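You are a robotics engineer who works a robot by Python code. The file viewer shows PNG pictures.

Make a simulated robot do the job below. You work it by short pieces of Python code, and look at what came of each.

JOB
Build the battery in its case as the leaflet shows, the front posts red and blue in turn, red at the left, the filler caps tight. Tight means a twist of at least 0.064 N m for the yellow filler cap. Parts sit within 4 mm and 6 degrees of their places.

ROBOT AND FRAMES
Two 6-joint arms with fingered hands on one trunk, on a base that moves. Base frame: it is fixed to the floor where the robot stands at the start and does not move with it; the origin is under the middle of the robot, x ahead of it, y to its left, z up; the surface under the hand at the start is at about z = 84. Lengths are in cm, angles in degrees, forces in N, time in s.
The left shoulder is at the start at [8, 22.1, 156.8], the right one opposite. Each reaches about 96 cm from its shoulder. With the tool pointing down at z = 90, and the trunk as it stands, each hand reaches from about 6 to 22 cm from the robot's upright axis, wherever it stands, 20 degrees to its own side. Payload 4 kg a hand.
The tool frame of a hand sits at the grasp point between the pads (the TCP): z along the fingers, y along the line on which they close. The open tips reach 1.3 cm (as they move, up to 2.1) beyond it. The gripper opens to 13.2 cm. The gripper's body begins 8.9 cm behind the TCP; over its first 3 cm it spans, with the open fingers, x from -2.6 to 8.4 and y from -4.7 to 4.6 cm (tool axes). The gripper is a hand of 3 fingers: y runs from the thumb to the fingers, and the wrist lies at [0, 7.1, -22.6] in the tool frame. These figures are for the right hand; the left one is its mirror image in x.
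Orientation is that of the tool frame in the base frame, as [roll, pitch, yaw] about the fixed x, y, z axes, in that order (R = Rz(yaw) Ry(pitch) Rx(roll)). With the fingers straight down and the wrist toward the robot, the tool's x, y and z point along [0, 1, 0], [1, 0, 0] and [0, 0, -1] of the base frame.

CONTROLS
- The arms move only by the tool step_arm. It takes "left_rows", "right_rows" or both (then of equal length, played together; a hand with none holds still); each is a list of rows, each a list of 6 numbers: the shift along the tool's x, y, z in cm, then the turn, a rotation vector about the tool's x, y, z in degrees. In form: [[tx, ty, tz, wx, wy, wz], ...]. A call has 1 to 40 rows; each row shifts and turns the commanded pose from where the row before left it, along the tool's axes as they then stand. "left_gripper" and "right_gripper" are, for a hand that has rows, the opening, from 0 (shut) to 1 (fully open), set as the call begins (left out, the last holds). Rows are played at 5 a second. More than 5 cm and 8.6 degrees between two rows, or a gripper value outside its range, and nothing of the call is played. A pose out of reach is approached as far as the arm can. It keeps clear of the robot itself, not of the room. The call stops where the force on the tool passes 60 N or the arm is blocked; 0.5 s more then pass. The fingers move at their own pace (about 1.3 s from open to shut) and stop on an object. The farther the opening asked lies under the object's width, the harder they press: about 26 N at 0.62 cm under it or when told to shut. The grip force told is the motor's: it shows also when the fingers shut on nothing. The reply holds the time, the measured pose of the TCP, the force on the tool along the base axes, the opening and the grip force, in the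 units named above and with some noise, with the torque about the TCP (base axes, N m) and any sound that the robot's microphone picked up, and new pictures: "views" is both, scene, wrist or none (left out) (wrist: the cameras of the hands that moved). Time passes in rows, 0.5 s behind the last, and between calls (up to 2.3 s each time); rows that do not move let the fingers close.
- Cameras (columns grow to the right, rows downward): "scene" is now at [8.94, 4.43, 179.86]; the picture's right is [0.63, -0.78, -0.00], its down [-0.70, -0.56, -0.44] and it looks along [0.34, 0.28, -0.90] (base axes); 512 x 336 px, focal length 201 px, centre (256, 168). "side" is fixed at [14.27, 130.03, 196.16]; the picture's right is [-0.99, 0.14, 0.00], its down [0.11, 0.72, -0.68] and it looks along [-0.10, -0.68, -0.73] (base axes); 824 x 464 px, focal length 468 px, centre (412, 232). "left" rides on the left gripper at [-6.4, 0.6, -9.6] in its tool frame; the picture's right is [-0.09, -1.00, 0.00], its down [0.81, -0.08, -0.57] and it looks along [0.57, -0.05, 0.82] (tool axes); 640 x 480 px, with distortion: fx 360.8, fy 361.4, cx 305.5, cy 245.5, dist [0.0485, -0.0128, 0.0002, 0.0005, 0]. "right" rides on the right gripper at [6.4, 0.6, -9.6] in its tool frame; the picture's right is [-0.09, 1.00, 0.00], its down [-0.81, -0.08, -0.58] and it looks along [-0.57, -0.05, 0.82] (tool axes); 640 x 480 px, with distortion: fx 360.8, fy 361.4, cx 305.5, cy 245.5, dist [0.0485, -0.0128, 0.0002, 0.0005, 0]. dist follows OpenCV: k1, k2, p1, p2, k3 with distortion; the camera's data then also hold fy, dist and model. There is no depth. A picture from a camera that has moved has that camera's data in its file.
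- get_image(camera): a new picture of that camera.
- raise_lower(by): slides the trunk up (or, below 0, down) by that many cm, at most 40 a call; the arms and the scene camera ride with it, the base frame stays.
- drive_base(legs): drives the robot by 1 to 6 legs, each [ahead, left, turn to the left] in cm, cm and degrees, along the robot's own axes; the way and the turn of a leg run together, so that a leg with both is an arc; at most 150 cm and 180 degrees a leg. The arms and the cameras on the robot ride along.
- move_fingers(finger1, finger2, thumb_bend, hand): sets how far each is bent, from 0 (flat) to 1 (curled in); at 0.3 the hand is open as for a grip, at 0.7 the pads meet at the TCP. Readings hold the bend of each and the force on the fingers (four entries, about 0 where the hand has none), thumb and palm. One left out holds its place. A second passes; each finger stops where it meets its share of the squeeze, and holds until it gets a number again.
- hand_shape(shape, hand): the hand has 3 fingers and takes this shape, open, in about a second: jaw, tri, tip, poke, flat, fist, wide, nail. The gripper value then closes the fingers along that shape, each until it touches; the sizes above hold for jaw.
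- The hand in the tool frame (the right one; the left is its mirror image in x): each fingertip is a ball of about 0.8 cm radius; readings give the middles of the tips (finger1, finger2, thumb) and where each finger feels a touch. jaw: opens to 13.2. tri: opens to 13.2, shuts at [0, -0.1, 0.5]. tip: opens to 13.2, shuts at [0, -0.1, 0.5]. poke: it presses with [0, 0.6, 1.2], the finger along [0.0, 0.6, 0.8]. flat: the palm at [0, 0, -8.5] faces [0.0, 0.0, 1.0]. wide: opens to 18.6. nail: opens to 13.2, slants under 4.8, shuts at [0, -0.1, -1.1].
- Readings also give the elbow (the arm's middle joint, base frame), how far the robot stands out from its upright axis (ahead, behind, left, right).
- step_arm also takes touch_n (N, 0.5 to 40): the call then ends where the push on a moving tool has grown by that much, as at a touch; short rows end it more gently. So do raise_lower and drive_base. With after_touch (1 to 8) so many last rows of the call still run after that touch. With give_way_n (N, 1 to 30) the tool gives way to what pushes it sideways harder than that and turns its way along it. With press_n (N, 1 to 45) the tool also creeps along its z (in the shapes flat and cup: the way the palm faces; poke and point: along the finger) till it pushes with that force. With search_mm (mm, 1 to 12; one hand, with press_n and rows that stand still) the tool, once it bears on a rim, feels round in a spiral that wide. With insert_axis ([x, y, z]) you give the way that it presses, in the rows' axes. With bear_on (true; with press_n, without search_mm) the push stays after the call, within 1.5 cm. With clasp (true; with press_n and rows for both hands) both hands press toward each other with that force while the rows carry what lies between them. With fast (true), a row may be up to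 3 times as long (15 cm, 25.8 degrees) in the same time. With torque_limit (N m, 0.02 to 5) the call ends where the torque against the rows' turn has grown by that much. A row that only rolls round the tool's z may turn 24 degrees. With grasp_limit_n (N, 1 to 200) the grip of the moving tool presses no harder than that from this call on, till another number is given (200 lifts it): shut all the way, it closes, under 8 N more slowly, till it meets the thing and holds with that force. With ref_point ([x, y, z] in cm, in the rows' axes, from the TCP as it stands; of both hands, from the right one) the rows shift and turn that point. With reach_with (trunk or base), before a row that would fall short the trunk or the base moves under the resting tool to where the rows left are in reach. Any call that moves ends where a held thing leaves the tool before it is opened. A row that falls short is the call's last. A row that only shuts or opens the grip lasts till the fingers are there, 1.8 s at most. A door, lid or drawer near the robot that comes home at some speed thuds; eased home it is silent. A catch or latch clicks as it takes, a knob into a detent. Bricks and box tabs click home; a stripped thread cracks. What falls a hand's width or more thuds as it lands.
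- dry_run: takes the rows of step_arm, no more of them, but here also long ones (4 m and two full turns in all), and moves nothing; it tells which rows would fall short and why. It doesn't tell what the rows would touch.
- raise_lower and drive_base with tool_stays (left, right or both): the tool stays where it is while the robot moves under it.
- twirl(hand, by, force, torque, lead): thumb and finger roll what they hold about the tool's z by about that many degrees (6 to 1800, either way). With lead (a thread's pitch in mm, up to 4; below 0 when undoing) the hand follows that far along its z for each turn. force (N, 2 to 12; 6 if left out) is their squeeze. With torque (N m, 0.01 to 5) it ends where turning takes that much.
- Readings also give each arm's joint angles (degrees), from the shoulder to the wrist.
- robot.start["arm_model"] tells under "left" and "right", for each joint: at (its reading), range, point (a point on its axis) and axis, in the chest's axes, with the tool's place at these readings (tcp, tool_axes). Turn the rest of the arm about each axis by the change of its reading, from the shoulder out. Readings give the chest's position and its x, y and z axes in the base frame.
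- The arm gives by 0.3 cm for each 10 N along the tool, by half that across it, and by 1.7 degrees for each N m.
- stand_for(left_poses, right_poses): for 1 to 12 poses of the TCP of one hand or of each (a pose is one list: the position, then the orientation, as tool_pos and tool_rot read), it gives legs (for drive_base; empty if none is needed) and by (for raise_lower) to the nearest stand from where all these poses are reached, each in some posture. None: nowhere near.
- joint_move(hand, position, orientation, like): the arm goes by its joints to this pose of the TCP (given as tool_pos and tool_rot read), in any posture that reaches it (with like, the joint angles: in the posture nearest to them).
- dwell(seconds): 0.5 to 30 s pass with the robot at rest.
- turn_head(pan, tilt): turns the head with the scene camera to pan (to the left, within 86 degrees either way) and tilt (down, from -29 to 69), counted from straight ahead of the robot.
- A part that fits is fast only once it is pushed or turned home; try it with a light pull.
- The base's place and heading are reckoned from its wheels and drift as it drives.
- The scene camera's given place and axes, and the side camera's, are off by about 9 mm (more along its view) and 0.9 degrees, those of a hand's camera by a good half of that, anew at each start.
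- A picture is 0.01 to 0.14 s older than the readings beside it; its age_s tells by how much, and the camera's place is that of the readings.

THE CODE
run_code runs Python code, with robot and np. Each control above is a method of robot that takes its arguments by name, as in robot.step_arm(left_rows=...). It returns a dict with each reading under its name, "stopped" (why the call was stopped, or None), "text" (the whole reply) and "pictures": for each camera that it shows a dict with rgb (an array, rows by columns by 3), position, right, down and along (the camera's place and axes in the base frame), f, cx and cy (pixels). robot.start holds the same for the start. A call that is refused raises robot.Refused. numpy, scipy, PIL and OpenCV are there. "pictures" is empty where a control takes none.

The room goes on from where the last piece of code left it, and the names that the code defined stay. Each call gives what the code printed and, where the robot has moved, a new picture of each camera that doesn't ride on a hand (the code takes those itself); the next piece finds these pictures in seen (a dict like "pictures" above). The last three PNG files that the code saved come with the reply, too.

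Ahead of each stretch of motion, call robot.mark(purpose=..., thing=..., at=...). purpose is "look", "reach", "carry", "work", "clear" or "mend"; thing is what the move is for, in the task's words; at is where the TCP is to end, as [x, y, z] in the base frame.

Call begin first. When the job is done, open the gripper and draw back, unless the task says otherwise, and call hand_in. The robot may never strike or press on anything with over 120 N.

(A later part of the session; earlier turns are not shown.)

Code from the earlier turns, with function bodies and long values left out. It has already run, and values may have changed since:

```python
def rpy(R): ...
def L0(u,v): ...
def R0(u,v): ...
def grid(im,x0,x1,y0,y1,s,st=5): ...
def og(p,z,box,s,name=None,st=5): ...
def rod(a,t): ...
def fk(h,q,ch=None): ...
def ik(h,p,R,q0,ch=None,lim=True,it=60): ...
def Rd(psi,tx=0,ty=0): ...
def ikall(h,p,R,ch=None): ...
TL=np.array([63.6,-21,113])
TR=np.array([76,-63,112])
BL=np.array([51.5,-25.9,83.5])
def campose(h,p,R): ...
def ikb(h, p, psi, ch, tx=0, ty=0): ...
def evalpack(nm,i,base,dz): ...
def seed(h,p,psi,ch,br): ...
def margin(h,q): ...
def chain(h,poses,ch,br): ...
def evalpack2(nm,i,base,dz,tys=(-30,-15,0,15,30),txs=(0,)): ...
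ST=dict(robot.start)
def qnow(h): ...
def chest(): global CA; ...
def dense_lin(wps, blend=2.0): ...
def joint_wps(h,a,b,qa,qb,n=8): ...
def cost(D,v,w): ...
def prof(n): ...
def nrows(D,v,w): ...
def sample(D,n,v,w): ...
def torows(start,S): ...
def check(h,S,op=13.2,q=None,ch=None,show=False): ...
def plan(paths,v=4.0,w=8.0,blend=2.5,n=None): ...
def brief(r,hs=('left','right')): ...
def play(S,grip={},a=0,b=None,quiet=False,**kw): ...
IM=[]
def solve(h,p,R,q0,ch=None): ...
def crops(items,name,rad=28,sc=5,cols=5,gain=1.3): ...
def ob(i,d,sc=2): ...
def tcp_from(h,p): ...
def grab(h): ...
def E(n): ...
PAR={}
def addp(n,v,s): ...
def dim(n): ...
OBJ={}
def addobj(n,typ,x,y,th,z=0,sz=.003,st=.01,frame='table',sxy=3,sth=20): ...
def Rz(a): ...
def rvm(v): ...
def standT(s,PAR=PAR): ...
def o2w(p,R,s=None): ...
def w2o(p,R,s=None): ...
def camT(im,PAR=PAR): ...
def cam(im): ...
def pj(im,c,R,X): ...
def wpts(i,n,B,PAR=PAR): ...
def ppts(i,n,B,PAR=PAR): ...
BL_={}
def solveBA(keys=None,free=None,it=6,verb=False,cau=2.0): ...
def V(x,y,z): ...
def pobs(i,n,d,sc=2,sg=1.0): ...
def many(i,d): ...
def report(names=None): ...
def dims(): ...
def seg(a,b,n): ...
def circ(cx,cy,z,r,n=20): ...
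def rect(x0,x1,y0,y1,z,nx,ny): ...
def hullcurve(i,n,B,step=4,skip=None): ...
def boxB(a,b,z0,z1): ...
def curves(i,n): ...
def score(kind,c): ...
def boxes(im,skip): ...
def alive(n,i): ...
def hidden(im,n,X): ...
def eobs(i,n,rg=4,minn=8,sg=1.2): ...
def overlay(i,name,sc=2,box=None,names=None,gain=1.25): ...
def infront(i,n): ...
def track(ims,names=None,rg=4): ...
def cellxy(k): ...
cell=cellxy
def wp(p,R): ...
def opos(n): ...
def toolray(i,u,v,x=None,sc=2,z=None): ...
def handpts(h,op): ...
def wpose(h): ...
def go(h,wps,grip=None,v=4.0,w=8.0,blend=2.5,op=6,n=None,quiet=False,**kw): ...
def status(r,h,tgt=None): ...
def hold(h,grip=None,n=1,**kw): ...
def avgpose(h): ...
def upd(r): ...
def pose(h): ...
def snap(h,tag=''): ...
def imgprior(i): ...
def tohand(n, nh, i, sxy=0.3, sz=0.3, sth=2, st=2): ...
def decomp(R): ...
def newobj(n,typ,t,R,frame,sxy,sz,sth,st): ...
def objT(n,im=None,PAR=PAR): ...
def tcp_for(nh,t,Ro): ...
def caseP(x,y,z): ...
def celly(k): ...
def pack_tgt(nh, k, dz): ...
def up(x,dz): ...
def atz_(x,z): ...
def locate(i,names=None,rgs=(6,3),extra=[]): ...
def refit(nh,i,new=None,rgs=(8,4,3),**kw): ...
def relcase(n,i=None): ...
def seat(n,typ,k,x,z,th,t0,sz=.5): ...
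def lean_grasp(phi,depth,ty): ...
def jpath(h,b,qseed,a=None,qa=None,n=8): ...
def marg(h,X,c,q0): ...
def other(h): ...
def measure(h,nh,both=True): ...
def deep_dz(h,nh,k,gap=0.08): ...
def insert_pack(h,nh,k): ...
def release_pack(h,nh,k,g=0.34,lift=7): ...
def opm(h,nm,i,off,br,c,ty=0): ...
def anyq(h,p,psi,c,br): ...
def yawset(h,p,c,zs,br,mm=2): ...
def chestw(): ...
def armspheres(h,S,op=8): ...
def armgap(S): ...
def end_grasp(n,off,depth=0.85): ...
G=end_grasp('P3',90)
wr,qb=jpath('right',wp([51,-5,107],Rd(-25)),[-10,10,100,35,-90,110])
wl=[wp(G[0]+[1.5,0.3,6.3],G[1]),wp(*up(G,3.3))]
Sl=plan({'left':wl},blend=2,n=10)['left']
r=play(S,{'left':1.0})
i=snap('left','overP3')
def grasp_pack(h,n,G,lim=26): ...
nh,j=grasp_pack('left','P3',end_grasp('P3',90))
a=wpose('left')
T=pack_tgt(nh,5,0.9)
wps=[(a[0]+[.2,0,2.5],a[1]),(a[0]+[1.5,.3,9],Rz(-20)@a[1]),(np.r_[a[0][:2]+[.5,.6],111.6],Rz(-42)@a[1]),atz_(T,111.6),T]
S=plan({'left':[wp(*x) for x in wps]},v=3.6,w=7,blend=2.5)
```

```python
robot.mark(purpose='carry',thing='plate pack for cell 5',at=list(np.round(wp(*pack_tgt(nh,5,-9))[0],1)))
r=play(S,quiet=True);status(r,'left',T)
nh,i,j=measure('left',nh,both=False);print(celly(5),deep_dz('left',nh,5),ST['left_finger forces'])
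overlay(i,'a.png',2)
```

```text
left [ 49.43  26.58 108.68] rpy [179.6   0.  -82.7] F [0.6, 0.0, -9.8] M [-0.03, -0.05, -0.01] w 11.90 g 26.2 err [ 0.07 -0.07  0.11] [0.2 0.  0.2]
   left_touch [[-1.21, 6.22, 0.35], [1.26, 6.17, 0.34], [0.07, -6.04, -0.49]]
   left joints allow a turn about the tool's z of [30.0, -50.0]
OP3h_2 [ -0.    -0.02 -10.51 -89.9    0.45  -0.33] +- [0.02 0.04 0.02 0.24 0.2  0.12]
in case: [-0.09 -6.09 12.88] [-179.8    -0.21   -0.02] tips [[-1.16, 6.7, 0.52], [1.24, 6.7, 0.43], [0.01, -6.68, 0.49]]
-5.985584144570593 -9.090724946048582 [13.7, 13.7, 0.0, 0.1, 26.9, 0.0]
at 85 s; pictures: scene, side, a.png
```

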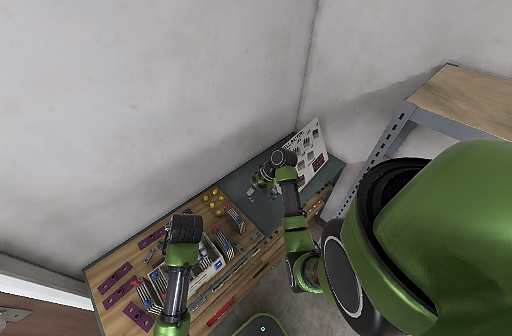

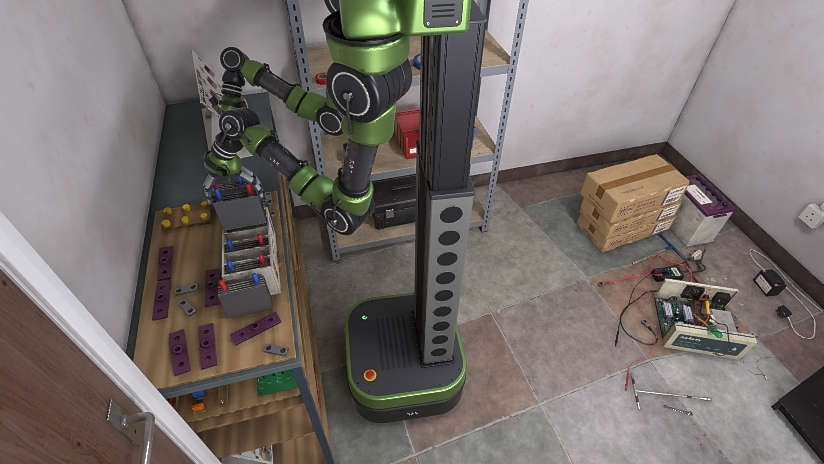

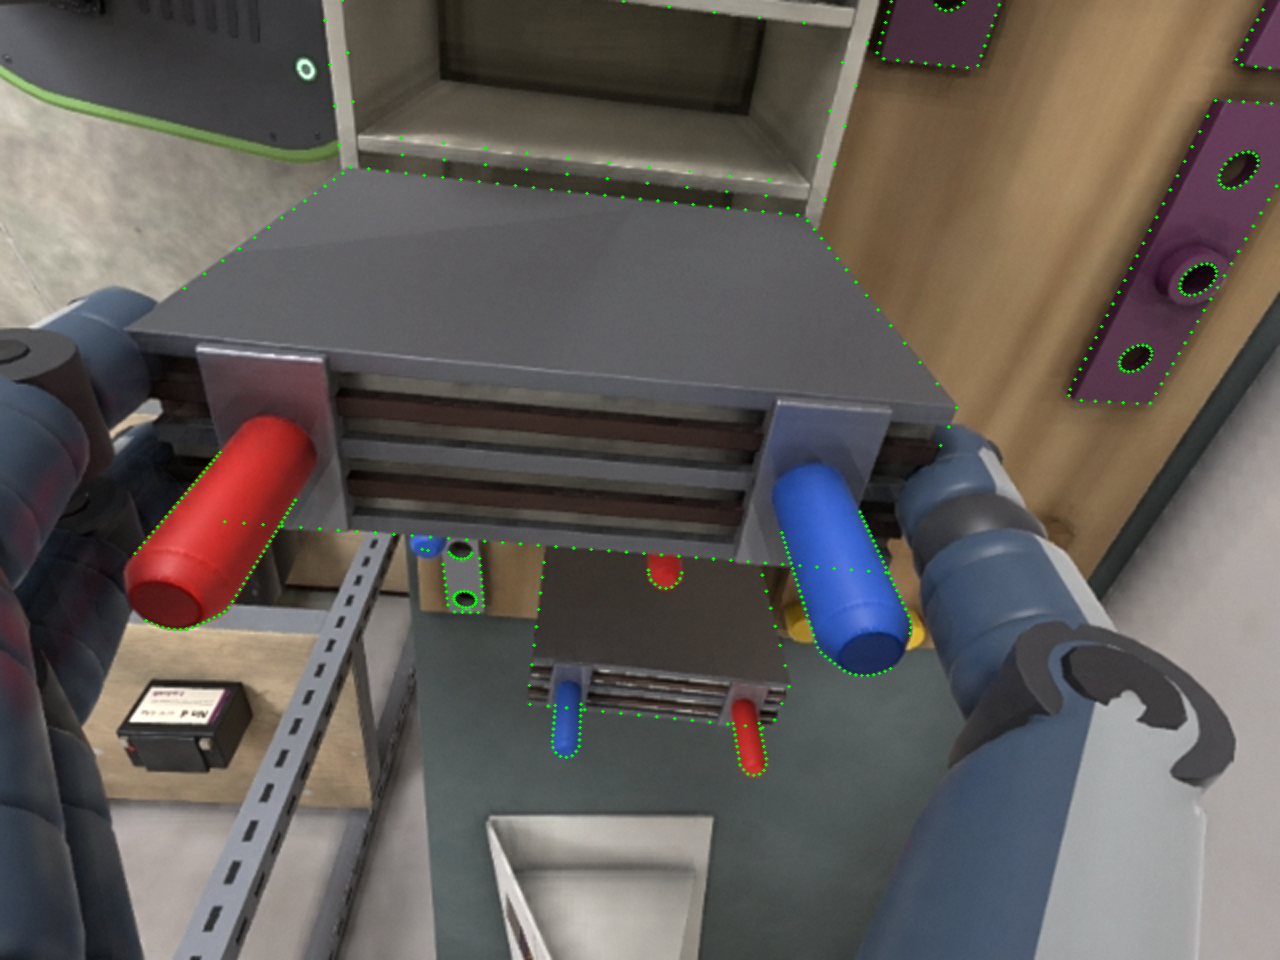

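```python
def release_pack(h,nh,k,g,nxt,mark):
    robot.mark(purpose='clear',thing='plate pack in cell %d'%k,at=list(np.round(pose(h)[0],1)))
    r=hold(h,g);OBJ[nh]['t1']=len(IM)
    robot.mark(**mark)
    r=go(h,[up(wpose(h),3.5)]+nxt,op=13.2*g)
    i=snap(h,'seated');Q='Q%d'%k
    seat(Q,'pack',k,0,0.5,180 if k%2 else 0,i,sz=.3);OBJ[Q]['body']=False;OBJ['case']['cells']=[c for c in OBJ['case']['cells'] if c!=k]
    locate(i,[n for n in OBJ if n!=Q])
    if eobs(i,Q,6)>=8: refit(Q,i,rgs=(6,3));print(Q,*relcase(Q),celly(k))
    return i
r,e=insert_pack('left',nh,5)
if e<0.5:
    G=end_grasp('P5',-90)
    i=release_pack('left',nh,5,1.0,[up(G,6.3),up(G,3.5)],dict(purpose='reach',thing='plate pack for cell 2',at=list(np.round(wp(*G)[0],1))));overlay(i,'a.png',1.5)
```

```text
left [49.39 26.78 98.66] rpy [179.5   0.1 -83.3] F [0.0, -0.2, -9.7] M [0.01, 0.0, 0.02] w 11.95 g 26.1 err [ 0.01  0.11 -0.  ] [-0.2 -0.  -0.4]
   left_touch [[-1.17, 6.13, 0.21], [1.18, 6.09, 0.33], [-0.02, -6.16, -0.48]]
   left joints allow a turn about the tool's z of [30.0, -70.0]
left [49.4  26.81 98.71] rpy [179.6   0.1 -83.3] F [-0.3, 0.1, 0.7] M [0.0, 0.01, -0.01] w 13.20 g 0.1
   left_mean force [0.08, 0.03, -2.81]
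   right_mean force [-0.3, 0.2, 0.0]
   left joints allow a turn about the tool's z of [30.0, -70.0]
left [48.53 48.36 99.05] rpy [-179.7   -0.2  -80.9] F [0.6, 0.2, -0.2] M [-0.02, -0.03, 0.02] w 13.16 g 0.1 err [ 0.03 -0.17 -0.11] [-0.1 -0.3  0.2]
   left joints allow a turn about the tool's z of [0.0, -80.0]
at 94 s; pictures: scene, side, a.png
```

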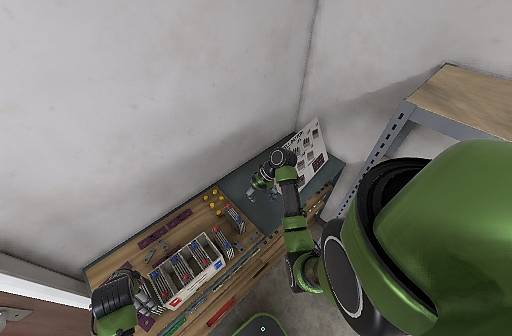

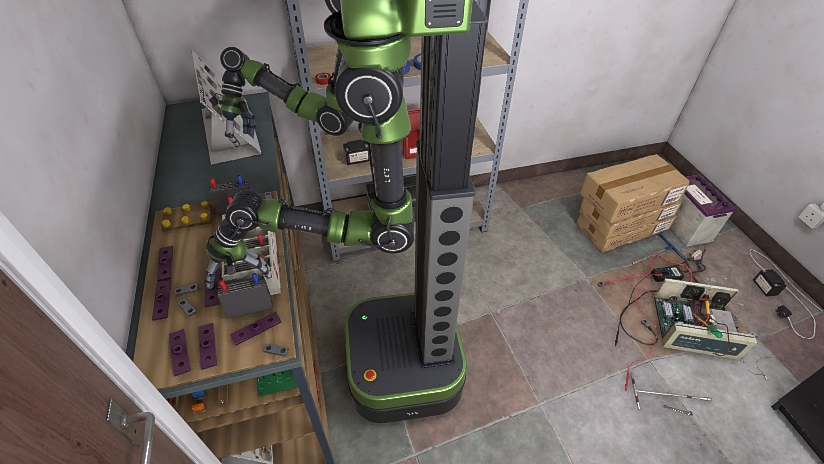

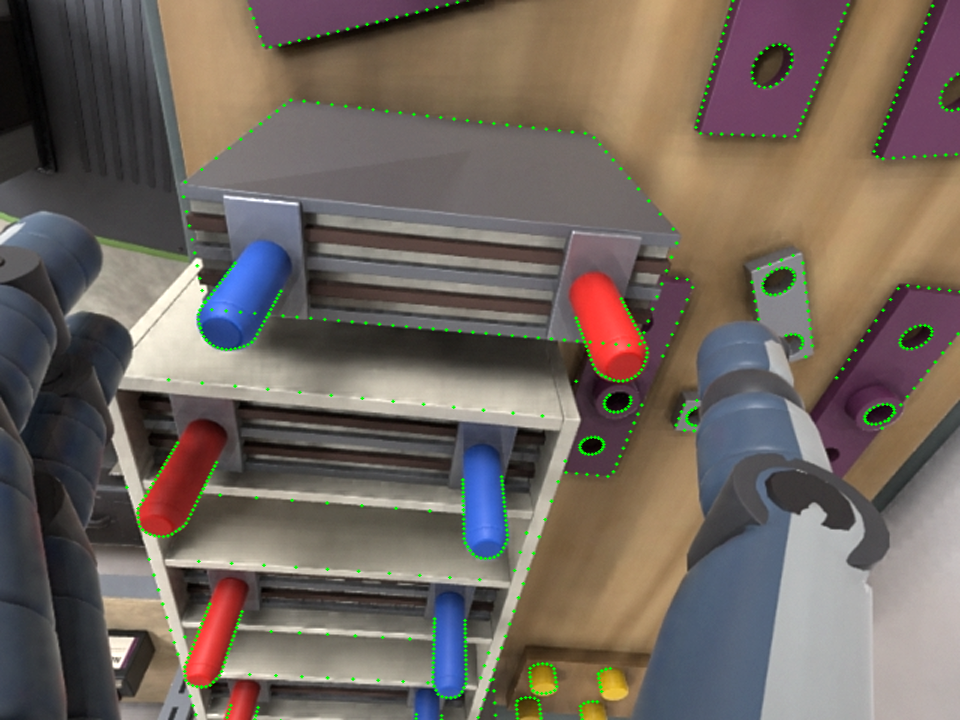

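```python
solveBA([k for k in BL_ if BL_[k][1]=='P5' or BL_[k][0]==i],['OP5','I%d'%i],it=2)
nh,j=grasp_pack('left','P5',end_grasp('P5',-90,0.8))
def carry_pack(h,nh,k,op=12,zc=111.9):
    a=wpose(h);T=pack_tgt(nh,k,0.9)
    robot.mark(purpose='carry',thing='plate pack for cell %d'%k,at=list(np.round(wp(*pack_tgt(nh,k,-9))[0],1)))
    S=plan({h:[wp(*x) for x in [atz_(a,zc+.2),atz_(T,zc+.2),T]]},v=3.6,w=7,blend=2.0);c=check(h,S[h],op=op);print(c,armgap(S))
    assert c['margin']>0
    r=play(S,quiet=True);status(r,h,T)
    nh,i,j=measure(h,nh,both=False);print(celly(k),ST[h+'_finger forces']);return nh,i
nh,i=carry_pack('left',nh,2);overlay(i,'a.png',1.5)
```

```text
left [48.55 48.45 95.9 ] rpy [179.9   0.2 -80.9] F [-0.3, 0.1, 0.9] M [-0.02, 0.03, 0.01] w 13.16 g 0.2 err [ 0.05 -0.08  0.18] [0.2 0.2 0.2]
   left joints allow a turn about the tool's z of [0.0, -90.0]
left [48.73 48.49 95.81] rpy [179.8   0.2 -80.9] F [1.5, 0.5, 1.4] M [-0.03, 0.09, 0.03] w 11.96 g 25.9
   left_mean force [0.16, -0.05, 0.29]
   left_touch [[-1.14, 6.12, 0.47], [1.14, 6.1, 0.43], [0.01, -6.12, -0.39]]
   right_mean force [-0.02, 0.18, 0.07]
   left joints allow a turn about the tool's z of [0.0, -90.0]
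[[-1.22, 6.58, 0.52], [1.27, 6.69, 0.55], [0.0, -6.77, 0.46]] [13.7, 13.1, 0.0, 0.0, 28.7, 0.1]
OP5h [  0.    -0.03 -10.55  89.61   0.08  -0.38] +- [0.03 0.05 0.02 0.25 0.23 0.13]
[48.52 48.52 85.29] [ 8.68 -0.08  0.15]
{'margin': np.float64(6.4), 'dq': np.float64(6.2), 'zmin': np.float64(95.9), 'wall': np.float64(24.8), 'q': array([ -26.,   -2.,  123.,  -21.,  -86., -152.])} (np.float64(29.3), np.float64(13.1))
left [ 47.87  38.77 108.51] rpy [179.9   0.3 -82.5] F [1.0, 0.3, -8.4] M [-0.02, 0.02, -0.02] w 11.90 g 25.9 err [ 0.06  0.23 -0.17] [-0.1 -0.  -0.1]
   left_touch [[-1.12, 6.05, 0.41], [1.28, 6.11, 0.46], [0.03, -6.02, -0.3]]
   left joints allow a turn about the tool's z of [20.0, -50.0]
OP5h_3 [ -0.01   0.   -10.63  89.74   0.12  -0.31] +- [0.03 0.04 0.02 0.25 0.21 0.13]
in case: [ 0.01  6.1  12.67] [0.2  0.02 0.03] tips [[-1.15, 6.6, 0.6], [1.27, 6.69, 0.55], [0.0, -6.69, 0.53]]
5.985584144570593 [14.1, 14.0, 0.0, 0.0, 27.5, 0.1]
at 100 s; pictures: scene, side, a.png
```

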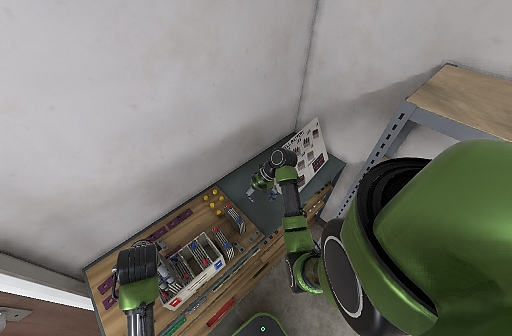

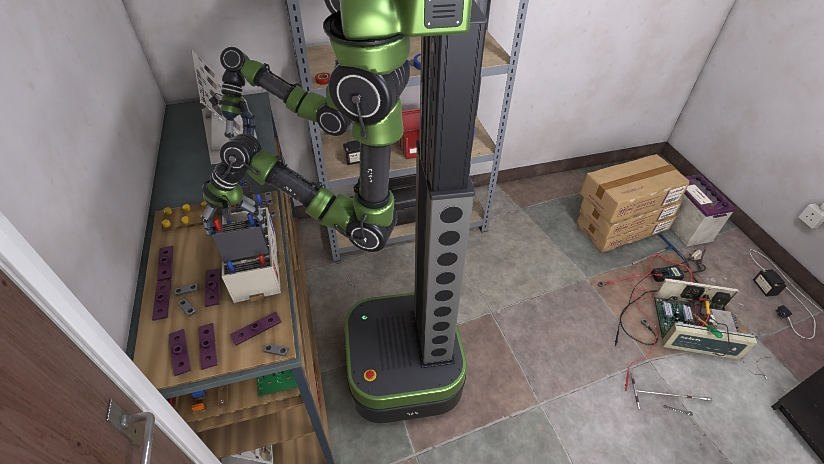

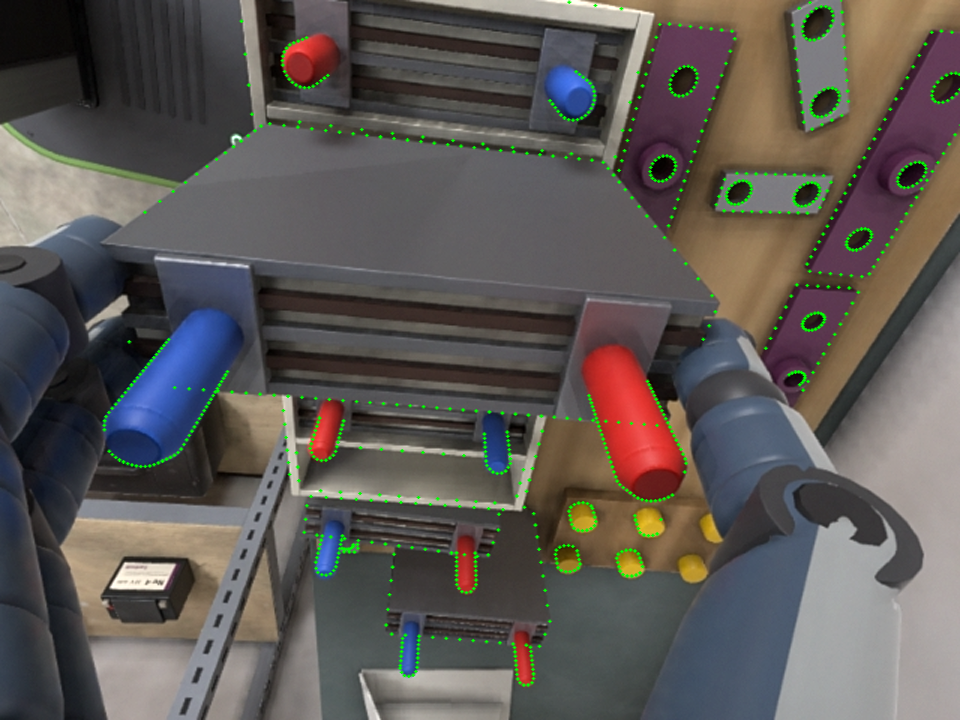

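```python
r,e=insert_pack('left',nh,2)
assert e<0.5
G=end_grasp('P2',-90)
i=release_pack('left',nh,2,1.0,[up(G,6.3),up(G,3.5)],dict(purpose='reach',thing='plate pack for cell 4',at=list(np.round(wp(*G)[0],1))))
for rg in (4,3):
    track([i],['P2'],rg);solveBA([k for k in BL_ if BL_[k][1]=='P2' or BL_[k][0]==i],['OP2','I%d'%i],it=2)
report(['OP2']);overlay(i,'a.png',1.5)
```

```text
left [47.77 38.5  98.73] rpy [-180.     0.1  -82.8] F [-0.4, 0.5, -8.7] M [0.01, -0.01, 0.0] w 11.80 g 25.4 err [-0.03 -0.03  0.03] [-0.2 -0.1 -0.3]
   left_touch [[-1.13, 6.08, 0.43], [1.25, 6.13, 0.39], [-0.02, -6.17, -0.29]]
   left joints allow a turn about the tool's z of [20.0, -70.0]
left [47.81 38.39 98.75] rpy [-179.9    0.   -82.8] F [0.7, 0.1, 0.9] M [0.01, 0.01, 0.01] w 13.18 g 0.0
   left_mean force [-0.26, 0.13, -3.52]
   right_mean force [0.23, -0.07, -0.1]
   left joints allow a turn about the tool's z of [20.0, -70.0]
left [50.23 16.68 99.1 ] rpy [-179.8    0.3  -88.9] F [-0.4, -0.4, -0.7] M [0.04, 0.02, 0.01] w 13.19 g 0.0 err [ 0.02  0.13 -0.06] [ 0.3 -0.2  0.2]
   left joints allow a turn about the tool's z of [30.0, -80.0]
OP2 [50.29 16.45 -0.    2.37  0.   -0.  ] +- [0.01 0.01 0.   0.16 0.01 0.01]
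at 107 s; pictures: scene, side, a.png
```

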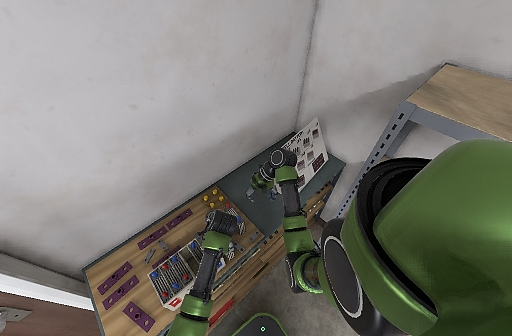

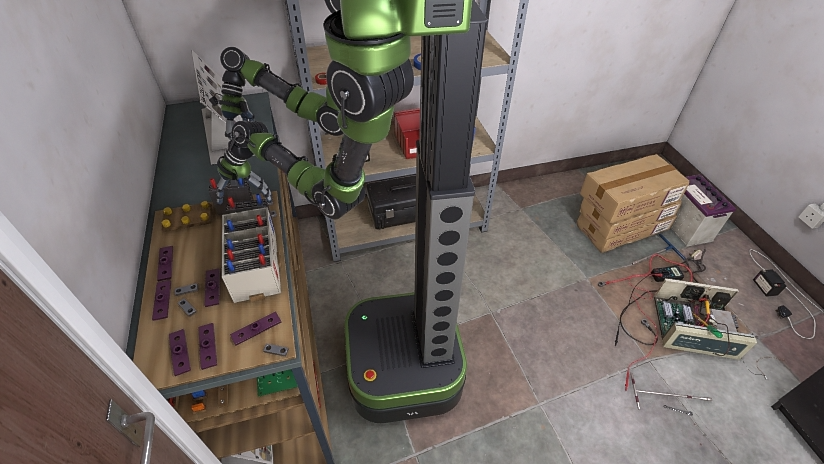

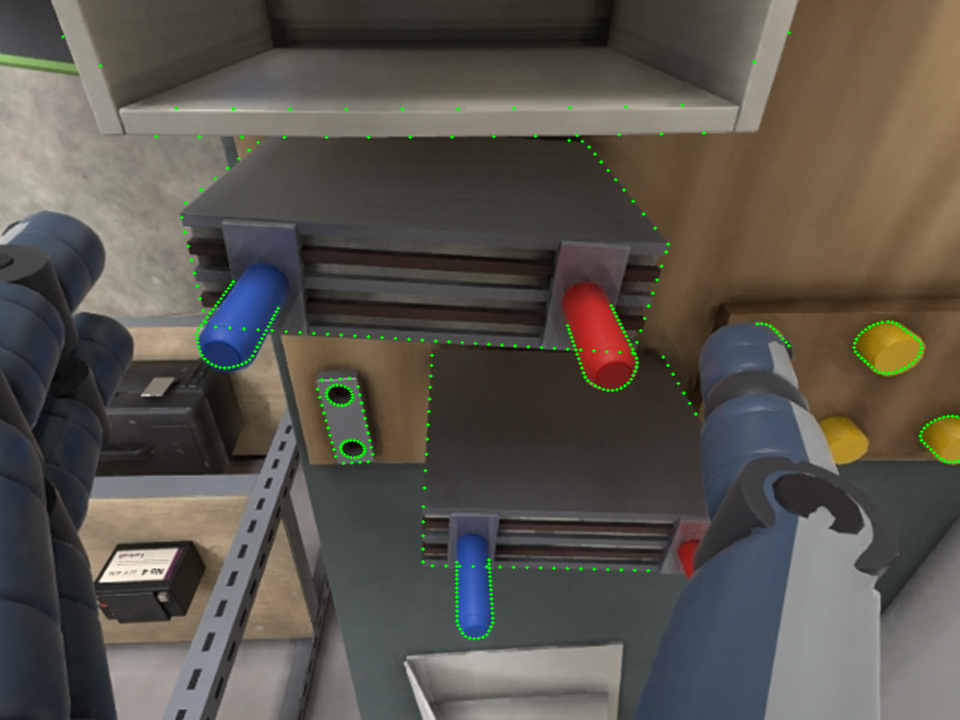

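```python
nh,j=grasp_pack('left','P2',end_grasp('P2',-90,0.8))
nh,i=carry_pack('left',nh,4)
for Q in('Q2','Q5'):
    if eobs(i,Q,5)>=8: refit(Q,i,rgs=(5,3));print(Q,*relcase(Q))
overlay(i,'a.png',1.5)
```

```text
left [50.23 16.46 95.75] rpy [179.7  -0.  -87.8] F [-0.1, -0.1, 0.2] M [0.01, 0.02, -0.01] w 13.19 g 0.0 err [-0.01  0.01  0.03] [-0.   0.3 -0.2]
   left joints allow a turn about the tool's z of [30.0, -100.0]
left [50.4  16.47 95.78] rpy [179.7  -0.1 -87.8] F [1.8, 0.6, -0.2] M [-0.03, 0.12, -0.02] w 12.08 g 26.2
   left_mean force [0.64, -0.16, 0.39]
   left_touch [[-1.24, 6.15, 0.47], [1.05, 6.01, 0.69], [0.01, -6.27, -0.52]]
   right_mean force [-0.13, -0.16, 0.2]
   left joints allow a turn about the tool's z of [30.0, -100.0]
[[-1.15, 6.59, 0.61], [1.19, 6.48, 0.59], [-0.02, -6.87, 0.48]] [12.7, 12.8, 0.0, 0.0, 27.6, 0.0]
OP2h [  0.03   0.12 -10.49  90.77   0.32   0.21] +- [0.05 0.04 0.02 0.27 0.21 0.24]
[50.31 16.43 85.25] [2.91 0.14 0.07]
{'margin': np.float64(21.4), 'dq': np.float64(5.7), 'zmin': np.float64(95.9), 'wall': np.float64(27.1), 'q': array([ -35.,    4.,  116.,  -25.,  -88., -145.])} (np.float64(10.6), np.float64(13.0))
left [ 48.83  30.75 108.62] rpy [179.9  -0.1 -83.6] F [0.3, -0.3, -10.3] M [0.01, 0.0, -0.01] w 11.99 g 25.5 err [ 0.13  0.01 -0.01] [ 0.1 -0.2 -0.1]
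   left_touch [[-1.15, 6.03, 0.4], [1.13, 5.98, 0.6], [0.04, -6.18, -0.5]]
   left joints allow a turn about the tool's z of [20.0, -50.0]
OP2h_4 [ -0.02   0.19 -10.57  90.66   0.6    0.55] +- [0.03 0.04 0.02 0.27 0.21 0.14]
in case: [ 0.13 -2.03 12.91] [-0.11  0.48 -0.39] tips [[-1.21, 6.51, 0.58], [1.19, 6.48, 0.59], [-0.02, -6.87, 0.48]]
-1.9951947148568645 [14.1, 14.0, 0.0, 0.0, 27.1, 0.0]
at 113 s; pictures: scene, side, a.png
```

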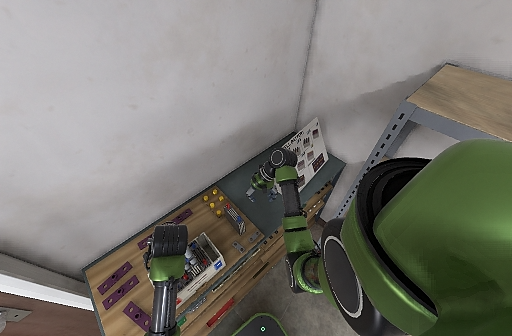

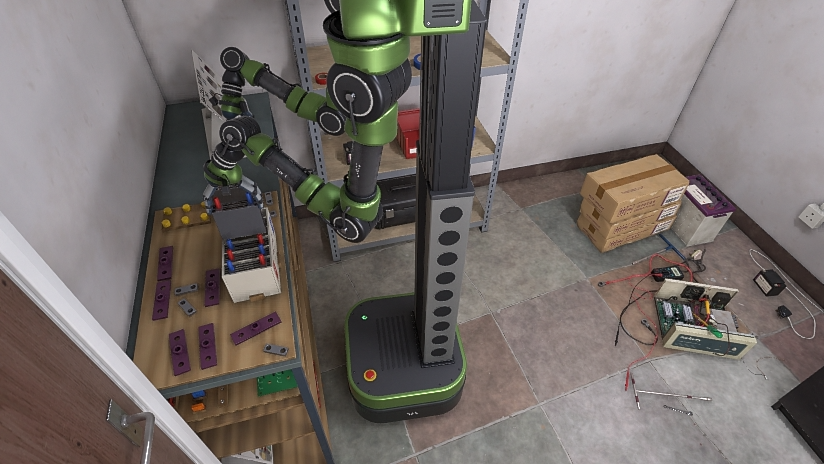

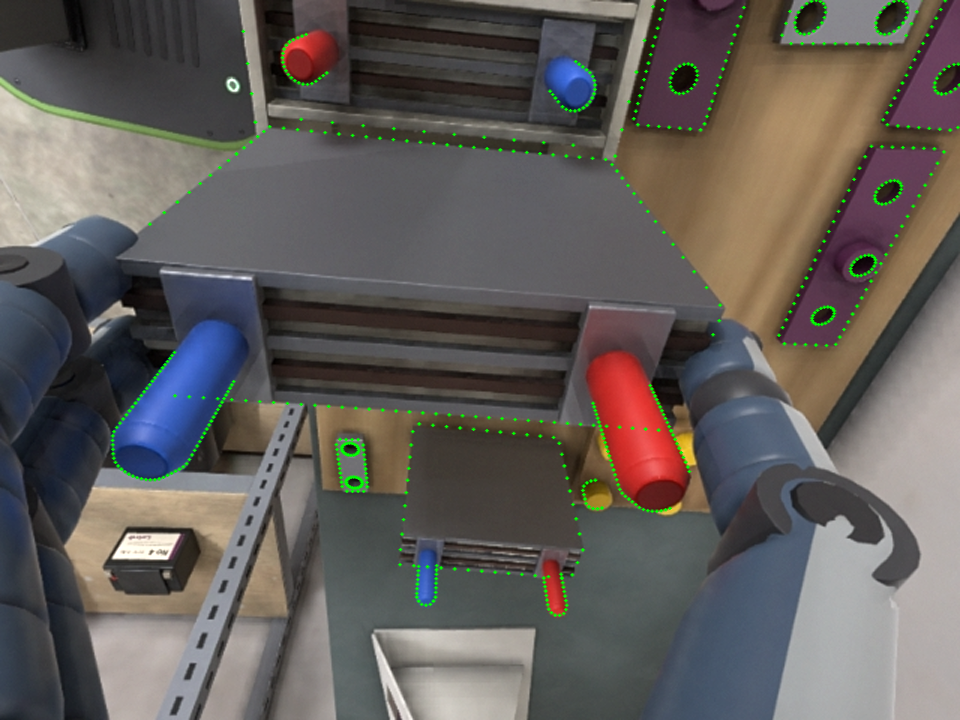

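```python
r,e=insert_pack('left',nh,4)
assert e<0.5
robot.mark(purpose='clear',thing='plate pack in cell 4',at=list(np.round(pose('left')[0],1)))
r=hold('left',1.0);OBJ[nh]['t1']=len(IM)
seat('Q4','pack',4,0,0.5,0,len(IM),sz=.3);OBJ['Q4']['body']=False;OBJ['case']['cells']=[6]
def side_grasp(n,off,depth=0.8):
    t,th=opos(n);Rg=Rd(th+off);return t+[0,0,dim('ph')-depth+.35]+Rg[:,1]*.05,Rg
G=side_grasp('P1',0);t,th=opos('C6')
wl=[wp(*up(wpose('left'),5)),wp([t[0],t[1],104.8],Rd(th-90))]
wr=[wp(G[0]+[-.5,-1,8.5],G[1]),wp(*up(G,5.8))]
S=plan({'left':wl,'right':wr});print(check('left',S['left'],op=13.2),check('right',S['right']),armgap(S))
robot.mark(purpose='reach',thing='plate pack for cell 6',at=list(np.round(wp(*G)[0],1)))
r=play(S)
i=snap('right','overP1');j=snap('left','wait');locate(i);locate(j)
solveBA([k for k in BL_ if BL_[k][1]=='P1' or BL_[k][0]==i],['OP1','I%d'%i],it=2);report(['OP1'])
overlay(i,'a.png',1.5);overlay(j,'b.png',1.5)
```

```text
left [48.63 30.93 98.55] rpy [179.4  -0.4 -83.7] F [-0.2, -0.4, -9.5] M [-0.02, -0.04, 0.02] w 11.99 g 26.3 err [-0.05  0.18 -0.12] [ 0.1 -0.  -0.3]
   left_touch [[-1.15, 6.05, 0.38], [1.06, 6.0, 0.55], [-0.01, -6.2, -0.46]]
   left joints allow a turn about the tool's z of [30.0, -70.0]
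left [48.61 30.95 98.59] rpy [179.5  -0.5 -83.6] F [0.9, -0.1, 0.5] M [-0.01, -0.01, -0.02] w 13.20 g 0.0
   left_mean force [0.13, 0.55, -2.61]
   right_mean force [-0.38, -0.01, 0.12]
   left joints allow a turn about the tool's z of [30.0, -70.0]
{'margin': np.float64(15.7), 'dq': np.float64(5.9), 'zmin': np.float64(98.7), 'wall': np.float64(26.1), 'q': array([   0.,  -11.,  125.,  -16.,  -77., -156.])} {'margin': np.float64(1.1), 'dq': np.float64(3.1), 'zmin': np.float64(100.1), 'wall': np.float64(21.3), 'q': array([  11.,   15.,   89.,   41., -110.,   88.])} (np.float64(21.5), np.float64(13.4))
left pos [45.94, 55.4, 104.76] rot [-179.9, -0.3, -63.4] F [-0.1, 0.3, 0.2] M [0.0, -0.01, 0.02] w 13.2 g 0.1 q [   0.  -11.  125.  -16.  -77. -156.]
right pos [56.83, 6.12, 101.63] rot [179.9, 0.1, 4.5] F [0.5, -0.5, -0.3] M [0.02, 0.01, -0.01] w 5.31 g 0.0 q [  11.   15.   90.   41. -110.   88.]
OP1 [57.08  6.39 -0.    4.52  0.    0.  ] +- [0.   0.01 0.   0.06 0.01 0.01]
at 122 s; pictures: scene, side, a.png, b.png
```

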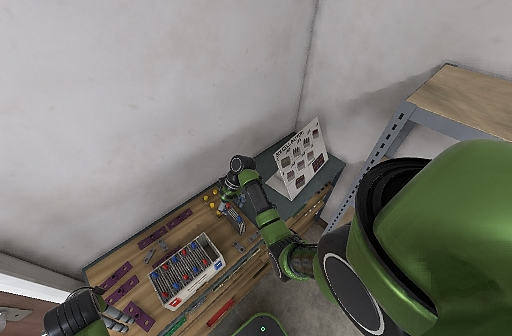

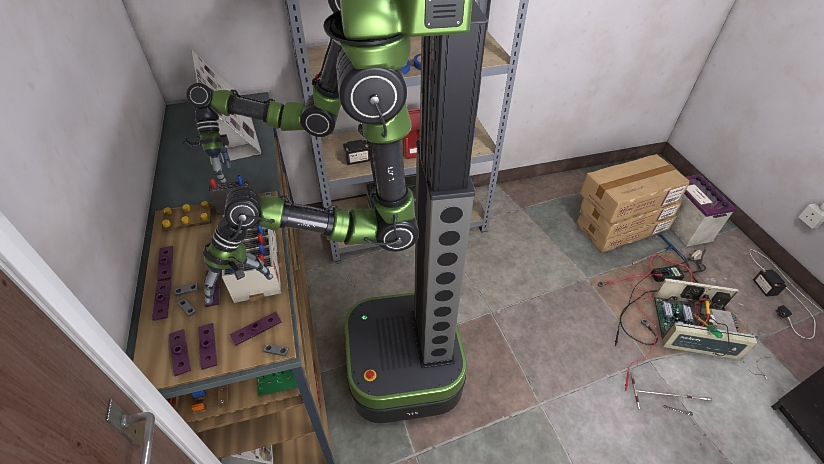

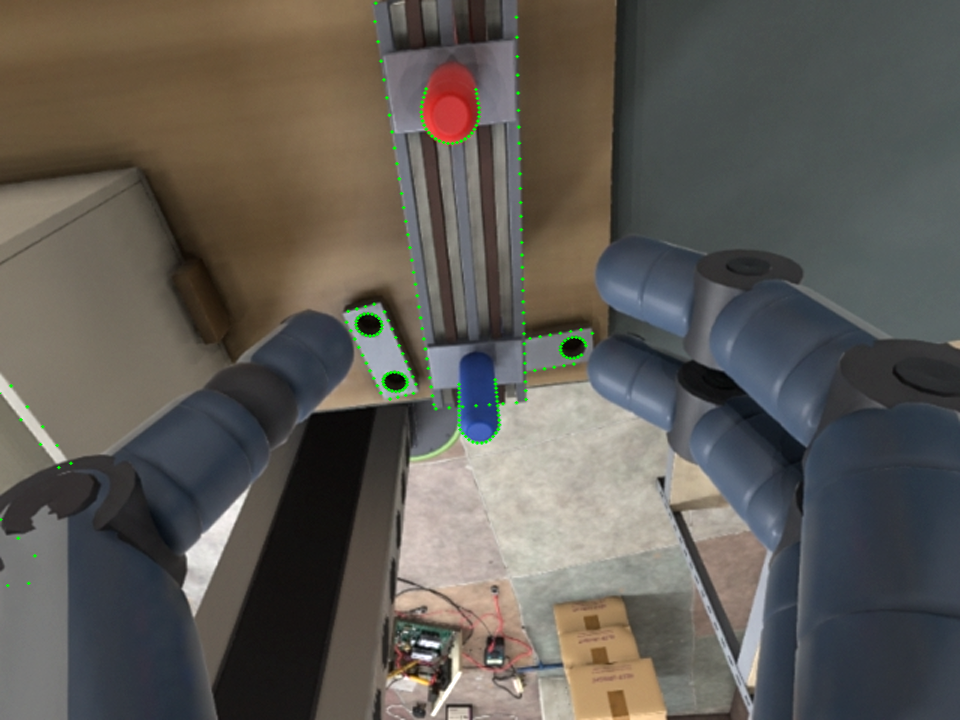

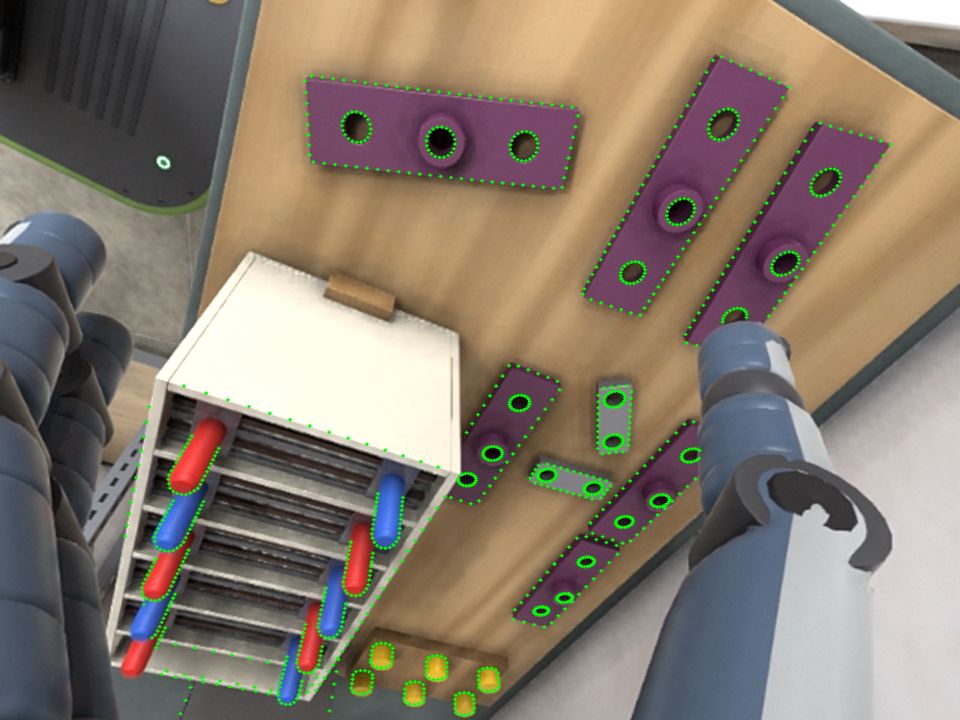

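```python
nh,j=grasp_pack('right','P1',side_grasp('P1',0,0.85))
a=wpose('right');T=pack_tgt(nh,6,0.9)
wps=[(a[0]+[0,.5,4],a[1]),(np.r_[53.5,15.5,109.8],Rz(-6)@T[1]),atz_(T,109.8),T]
S=plan({'right':[wp(*x) for x in wps]},v=3.6,w=7,blend=2.0);print(check('right',S['right'],op=3.3,show=True),armgap(S))
```

```text
right [57.04  6.28 95.49] rpy [-179.8   -0.     4.4] F [-0.1, 0.5, -0.1] M [-0.01, 0.0, -0.01] w 5.31 g 0.0 err [-0.04 -0.06 -0.07] [ 0.2 -0.  -0.1]
   right joints allow a turn about the tool's z of [90.0, -20.0]
right [57.11  6.25 95.47] rpy [-179.9   -0.1    4.4] F [1.7, 0.5, 0.1] M [-0.1, -0.02, 0.0] w 2.85 g 26.6
   left_mean force [0.02, 0.05, -0.12]
   right_mean force [0.27, 0.16, 0.04]
   right_touch [[1.22, 1.69, 0.57], [-1.17, 1.7, 0.51], [-0.01, -1.75, 0.39]]
   right joints allow a turn about the tool's z of [90.0, -20.0]
[[1.2, 2.09, 0.5], [-1.2, 2.2, 0.5], [0.05, -2.39, 0.42]] [12.4, 12.3, 0.0, 0.0, 25.1, 0.0]
OP1h [ -0.01  -0.02 -10.21   0.38   0.01   0.16] +- [0.06 0.06 0.03 0.12 0.27 0.22]
[57.11  6.28 85.27] [4.79 0.15 0.05]
[56.9  6.3 96.8] [-180.   -0.    5.] [  11.   14.   83.   40. -105.   83.] [10.4  2.5 95.5 21.3]
[56.8  6.8 99.3] [-180.   -0.    4.] [  10.   14.   87.   41. -107.   86.] [ 7.5  4.4 98.  21.3]
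[ 56.    8.7 101.9] [-180.   -0.    4.] [   8.   13.   93.   42. -109.   92.] [  5.8   6.  100.6  21.8]
[ 55.2  10.7 104.3] [-180.   -0.    3.] [   6.   12.   98.   43. -110.   97.] [  4.6   5.6 103.   22.4]
[ 54.3  12.7 106.7] [-180.   -0.    2.] [   3.   11.  103.   43. -111.  103.] [  3.6   5.6 105.4  23. ]
[ 53.5  14.8 109. ] [-180.   -0.    1.] [   0.   11.  108.   44. -112.  109.] [  2.7   5.6 107.7  23.6]
[ 52.1  17.6 109.8] [180.  -0.   3.] [  -3.   10.  111.   44. -112.  112.] [  2.8   3.8 108.5  24.5]
[ 50.6  20.5 109.8] [180.  -0.   5.] [  -8.    9.  112.   44. -111.  113.] [  3.6   4.2 108.5  25.6]
[ 49.6  22.4 109.3] [180.  -0.   7.] [ -10.    8.  113.   43. -110.  113.] [  4.9   2.9 108.   26.2]
[ 49.5  22.7 108.3] [180.  -0.   7.] [ -11.    7.  112.   43. -109.  112.] [  6.1   1.2 107.   26.3]
{'margin': np.float64(2.7), 'dq': np.float64(6.0), 'zmin': np.float64(95.5), 'wall': np.float64(21.3), 'q': array([ -11.,    7.,  112.,   43., -109.,  112.])} (np.float64(21.5), np.float64(16.0))
at 127 s; pictures: scene, side
```

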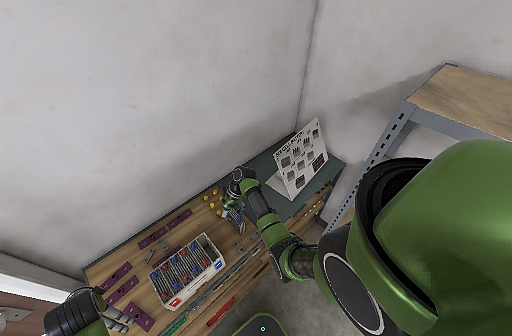

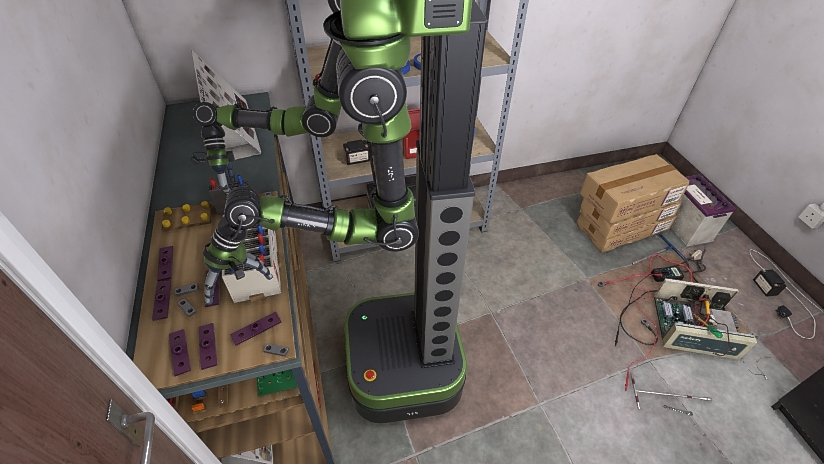

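```python
robot.mark(purpose='carry',thing='plate pack for cell 6',at=list(np.round(wp(*pack_tgt(nh,6,-9))[0],1)))
r=play(S,quiet=True);status(r,'right',T)
nh,i,j=measure('right',nh,both=True);print(celly(6))
for Q in('Q2','Q4','Q5'):
    ks=[('e',m,Q) for m in (i,j) if eobs(m,Q,4)>=8]
    solveBA(ks,['O'+Q],it=3);print(Q,*relcase(Q))
overlay(i,'a.png',1.5)
```

```text
right [ 49.64  22.76 108.39] rpy [179.8  -0.    6.9] F [-0.2, 0.5, -9.2] M [0.0, 0.03, 0.0] w 2.85 g 26.2 err [-0.11 -0.01  0.04] [-0.2  0.1  0. ]
   right_touch [[1.16, 1.62, 0.51], [-1.19, 1.67, 0.51], [0.01, -1.7, 0.4]]
   right joints allow a turn about the tool's z of [60.0, -10.0]
OP1h_5 [  0.06   0.13 -10.25   0.02   0.87  -0.22] +- [0.07 0.05 0.03 0.09 0.22 0.23]
in case: [ 0.   -9.87 12.92] [-0.41  0.72 -0.08] tips [[1.2, 2.09, 0.5], [-1.2, 2.2, 0.5], [0.05, -2.39, 0.42]]
-9.975973574284323
Q2 [-0.04  5.96  0.5 ] [-0.12  0.09 -0.02]
Q4 [-0.04 -1.96  0.48] [-0.12 -0.13 -0.12]
Q5 [-0.03 -5.96  0.48] [179.93  -0.05  -0.24]
at 130 s; pictures: scene, side, a.png
```

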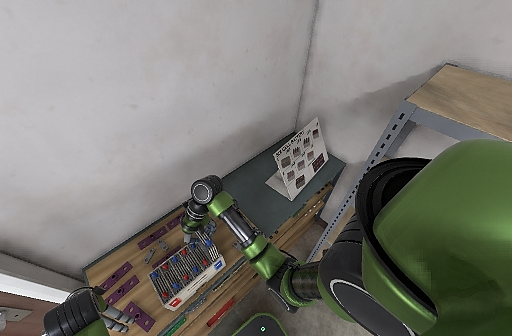

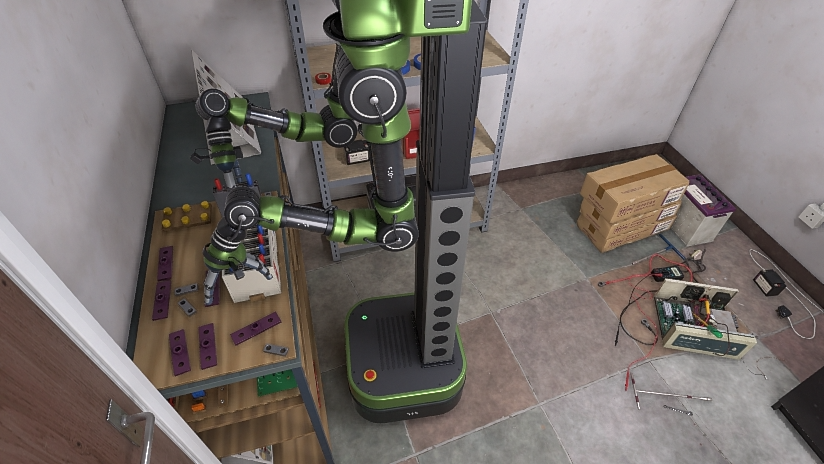

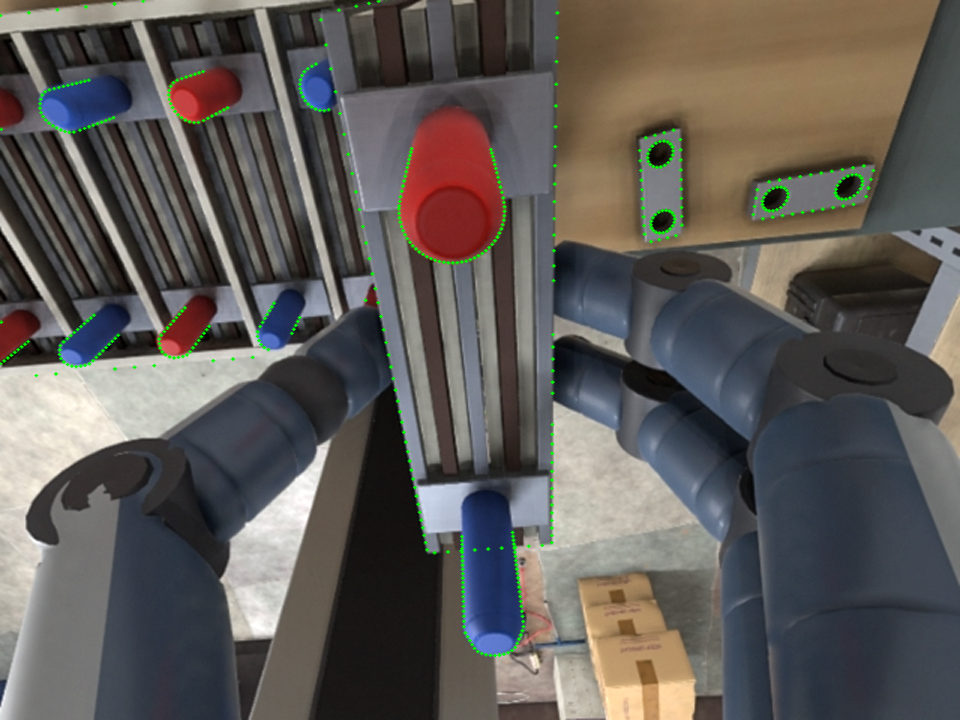

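```python
r,e=insert_pack('right',nh,6)
assert e<0.5
robot.mark(purpose='clear',thing='plate pack in cell 6',at=list(np.round(pose('right')[0],1)))
r=hold('right',0.34);OBJ[nh]['t1']=len(IM)
seat('Q6','pack',6,0,0.5,0,len(IM),sz=.3);OBJ['Q6']['body']=False;OBJ['case']['cells']=[]
cw=chestw();print(cw)
def yawrange(h,p,c,zs,lo,hi,br=-1,mm=1.5):
    ok=[psi for psi in range(lo,hi,3) if all(anyq(h,[p[0],p[1],z],psi,c,br)>mm for z in zs)]
    return (min(ok),max(ok)) if ok else None
for tz in (145,143,141):
    c=[cw[0],cw[1],tz];print(tz)
    print('  R: C3',yawrange('right',PAR['OC3'],c,(87,90),0,70),'cell6',yawrange('right',cell(6),c,(99,103),-70,-30),'C1',yawrange('right',PAR['OC1'],c,(87,90),-75,-20),'cell1',yawrange('right',cell(1),c,(99,103),0,50),'c3',yawrange('right',PAR['Oc3'],c,(87.3,),-85,-20),'c6',yawrange('right',PAR['Oc6'],c,(87.3,),-90,-20))
    print('  L: C2',yawrange('left',PAR['OC2'],c,(87,),-50,20),'cell5',yawrange('left',cell(5),c,(99,103),-125,-70),'C5',yawrange('left',PAR['OC5'],c,(87,90),-20,40),'C4',yawrange('left',PAR['OC4'],c,(87,90),-20,40),'K3',yawrange('left',PAR['OK3'],c,(86,89),-20,40),'K2',yawrange('left',PAR['OK2'],c,(86,),-50,40),'K1',yawrange('left',PAR['OK1'],c,(86,),-100,-40))
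```

```text
right [49.69 22.92 98.57] rpy [179.1  -0.    7.3] F [-0.3, 0.2, -7.2] M [-0.05, -0.03, -0.02] w 2.88 g 26.1 err [-0.07  0.13 -0.02] [-0.  -0.2  0.2]
   right_touch [[1.13, 1.67, 0.64], [-1.25, 1.71, 0.52], [0.02, -1.67, 0.43]]
   right joints allow a turn about the tool's z of [70.0, -30.0]
   stopped in row 11 (right hand) the force on the tool changed by as much as was asked; the commanded pose now lies on the row's line, as far along as the tool got
  STOPPED stopped in row 11 (right hand): the force on the tool changed by as much as was asked; the commanded pose now lies on the row's line, as far along as the tool got
right [49.67 22.78 98.41] rpy [179.2  -0.1   7.3] F [0.2, 0.0, -0.6] M [-0.02, 0.0, 0.03] w 4.55 g 0.1
   left_mean force [0.02, 0.05, 0.21]
   right_mean force [0.11, -0.13, -1.7]
   right joints allow a turn about the tool's z of [70.0, -30.0]
[  2.91  29.84 154.66]
145
  R: C3 (0, 66) cell6 (-58, -31) C1 (-66, -33) cell1 (0, 36) c3 (-79, -43) c6 (-84, -54)
  L: C2 (-50, -26) cell5 (-113, -71) C5 (-20, 25) C4 (-20, 37) K3 (-20, 16) K2 (-50, 37) K1 (-100, -49)
143
  R: C3 (0, 69) cell6 (-58, -31) C1 (-66, -24) cell1 (0, 33) c3 (-79, -31) c6 (-84, -42)
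  L: C2 (-50, -17) cell5 (-110, -71) C5 (-20, 22) C4 (-20, 37) K3 (-20, 28) K2 (-50, -8) K1 (-100, -43)
141
  R: C3 (0, 63) cell6 (-55, -31) C1 (-66, -21) cell1 (0, 27) c3 (-79, -22) c6 (-84, -33)
  L: C2 (-50, -8) cell5 (-110, -71) C5 (-20, 16) C4 (-20, 28) K3 (-20, 25) K2 (-50, -17) K1 (-100, -43)
at 136 s; pictures: scene, side
```

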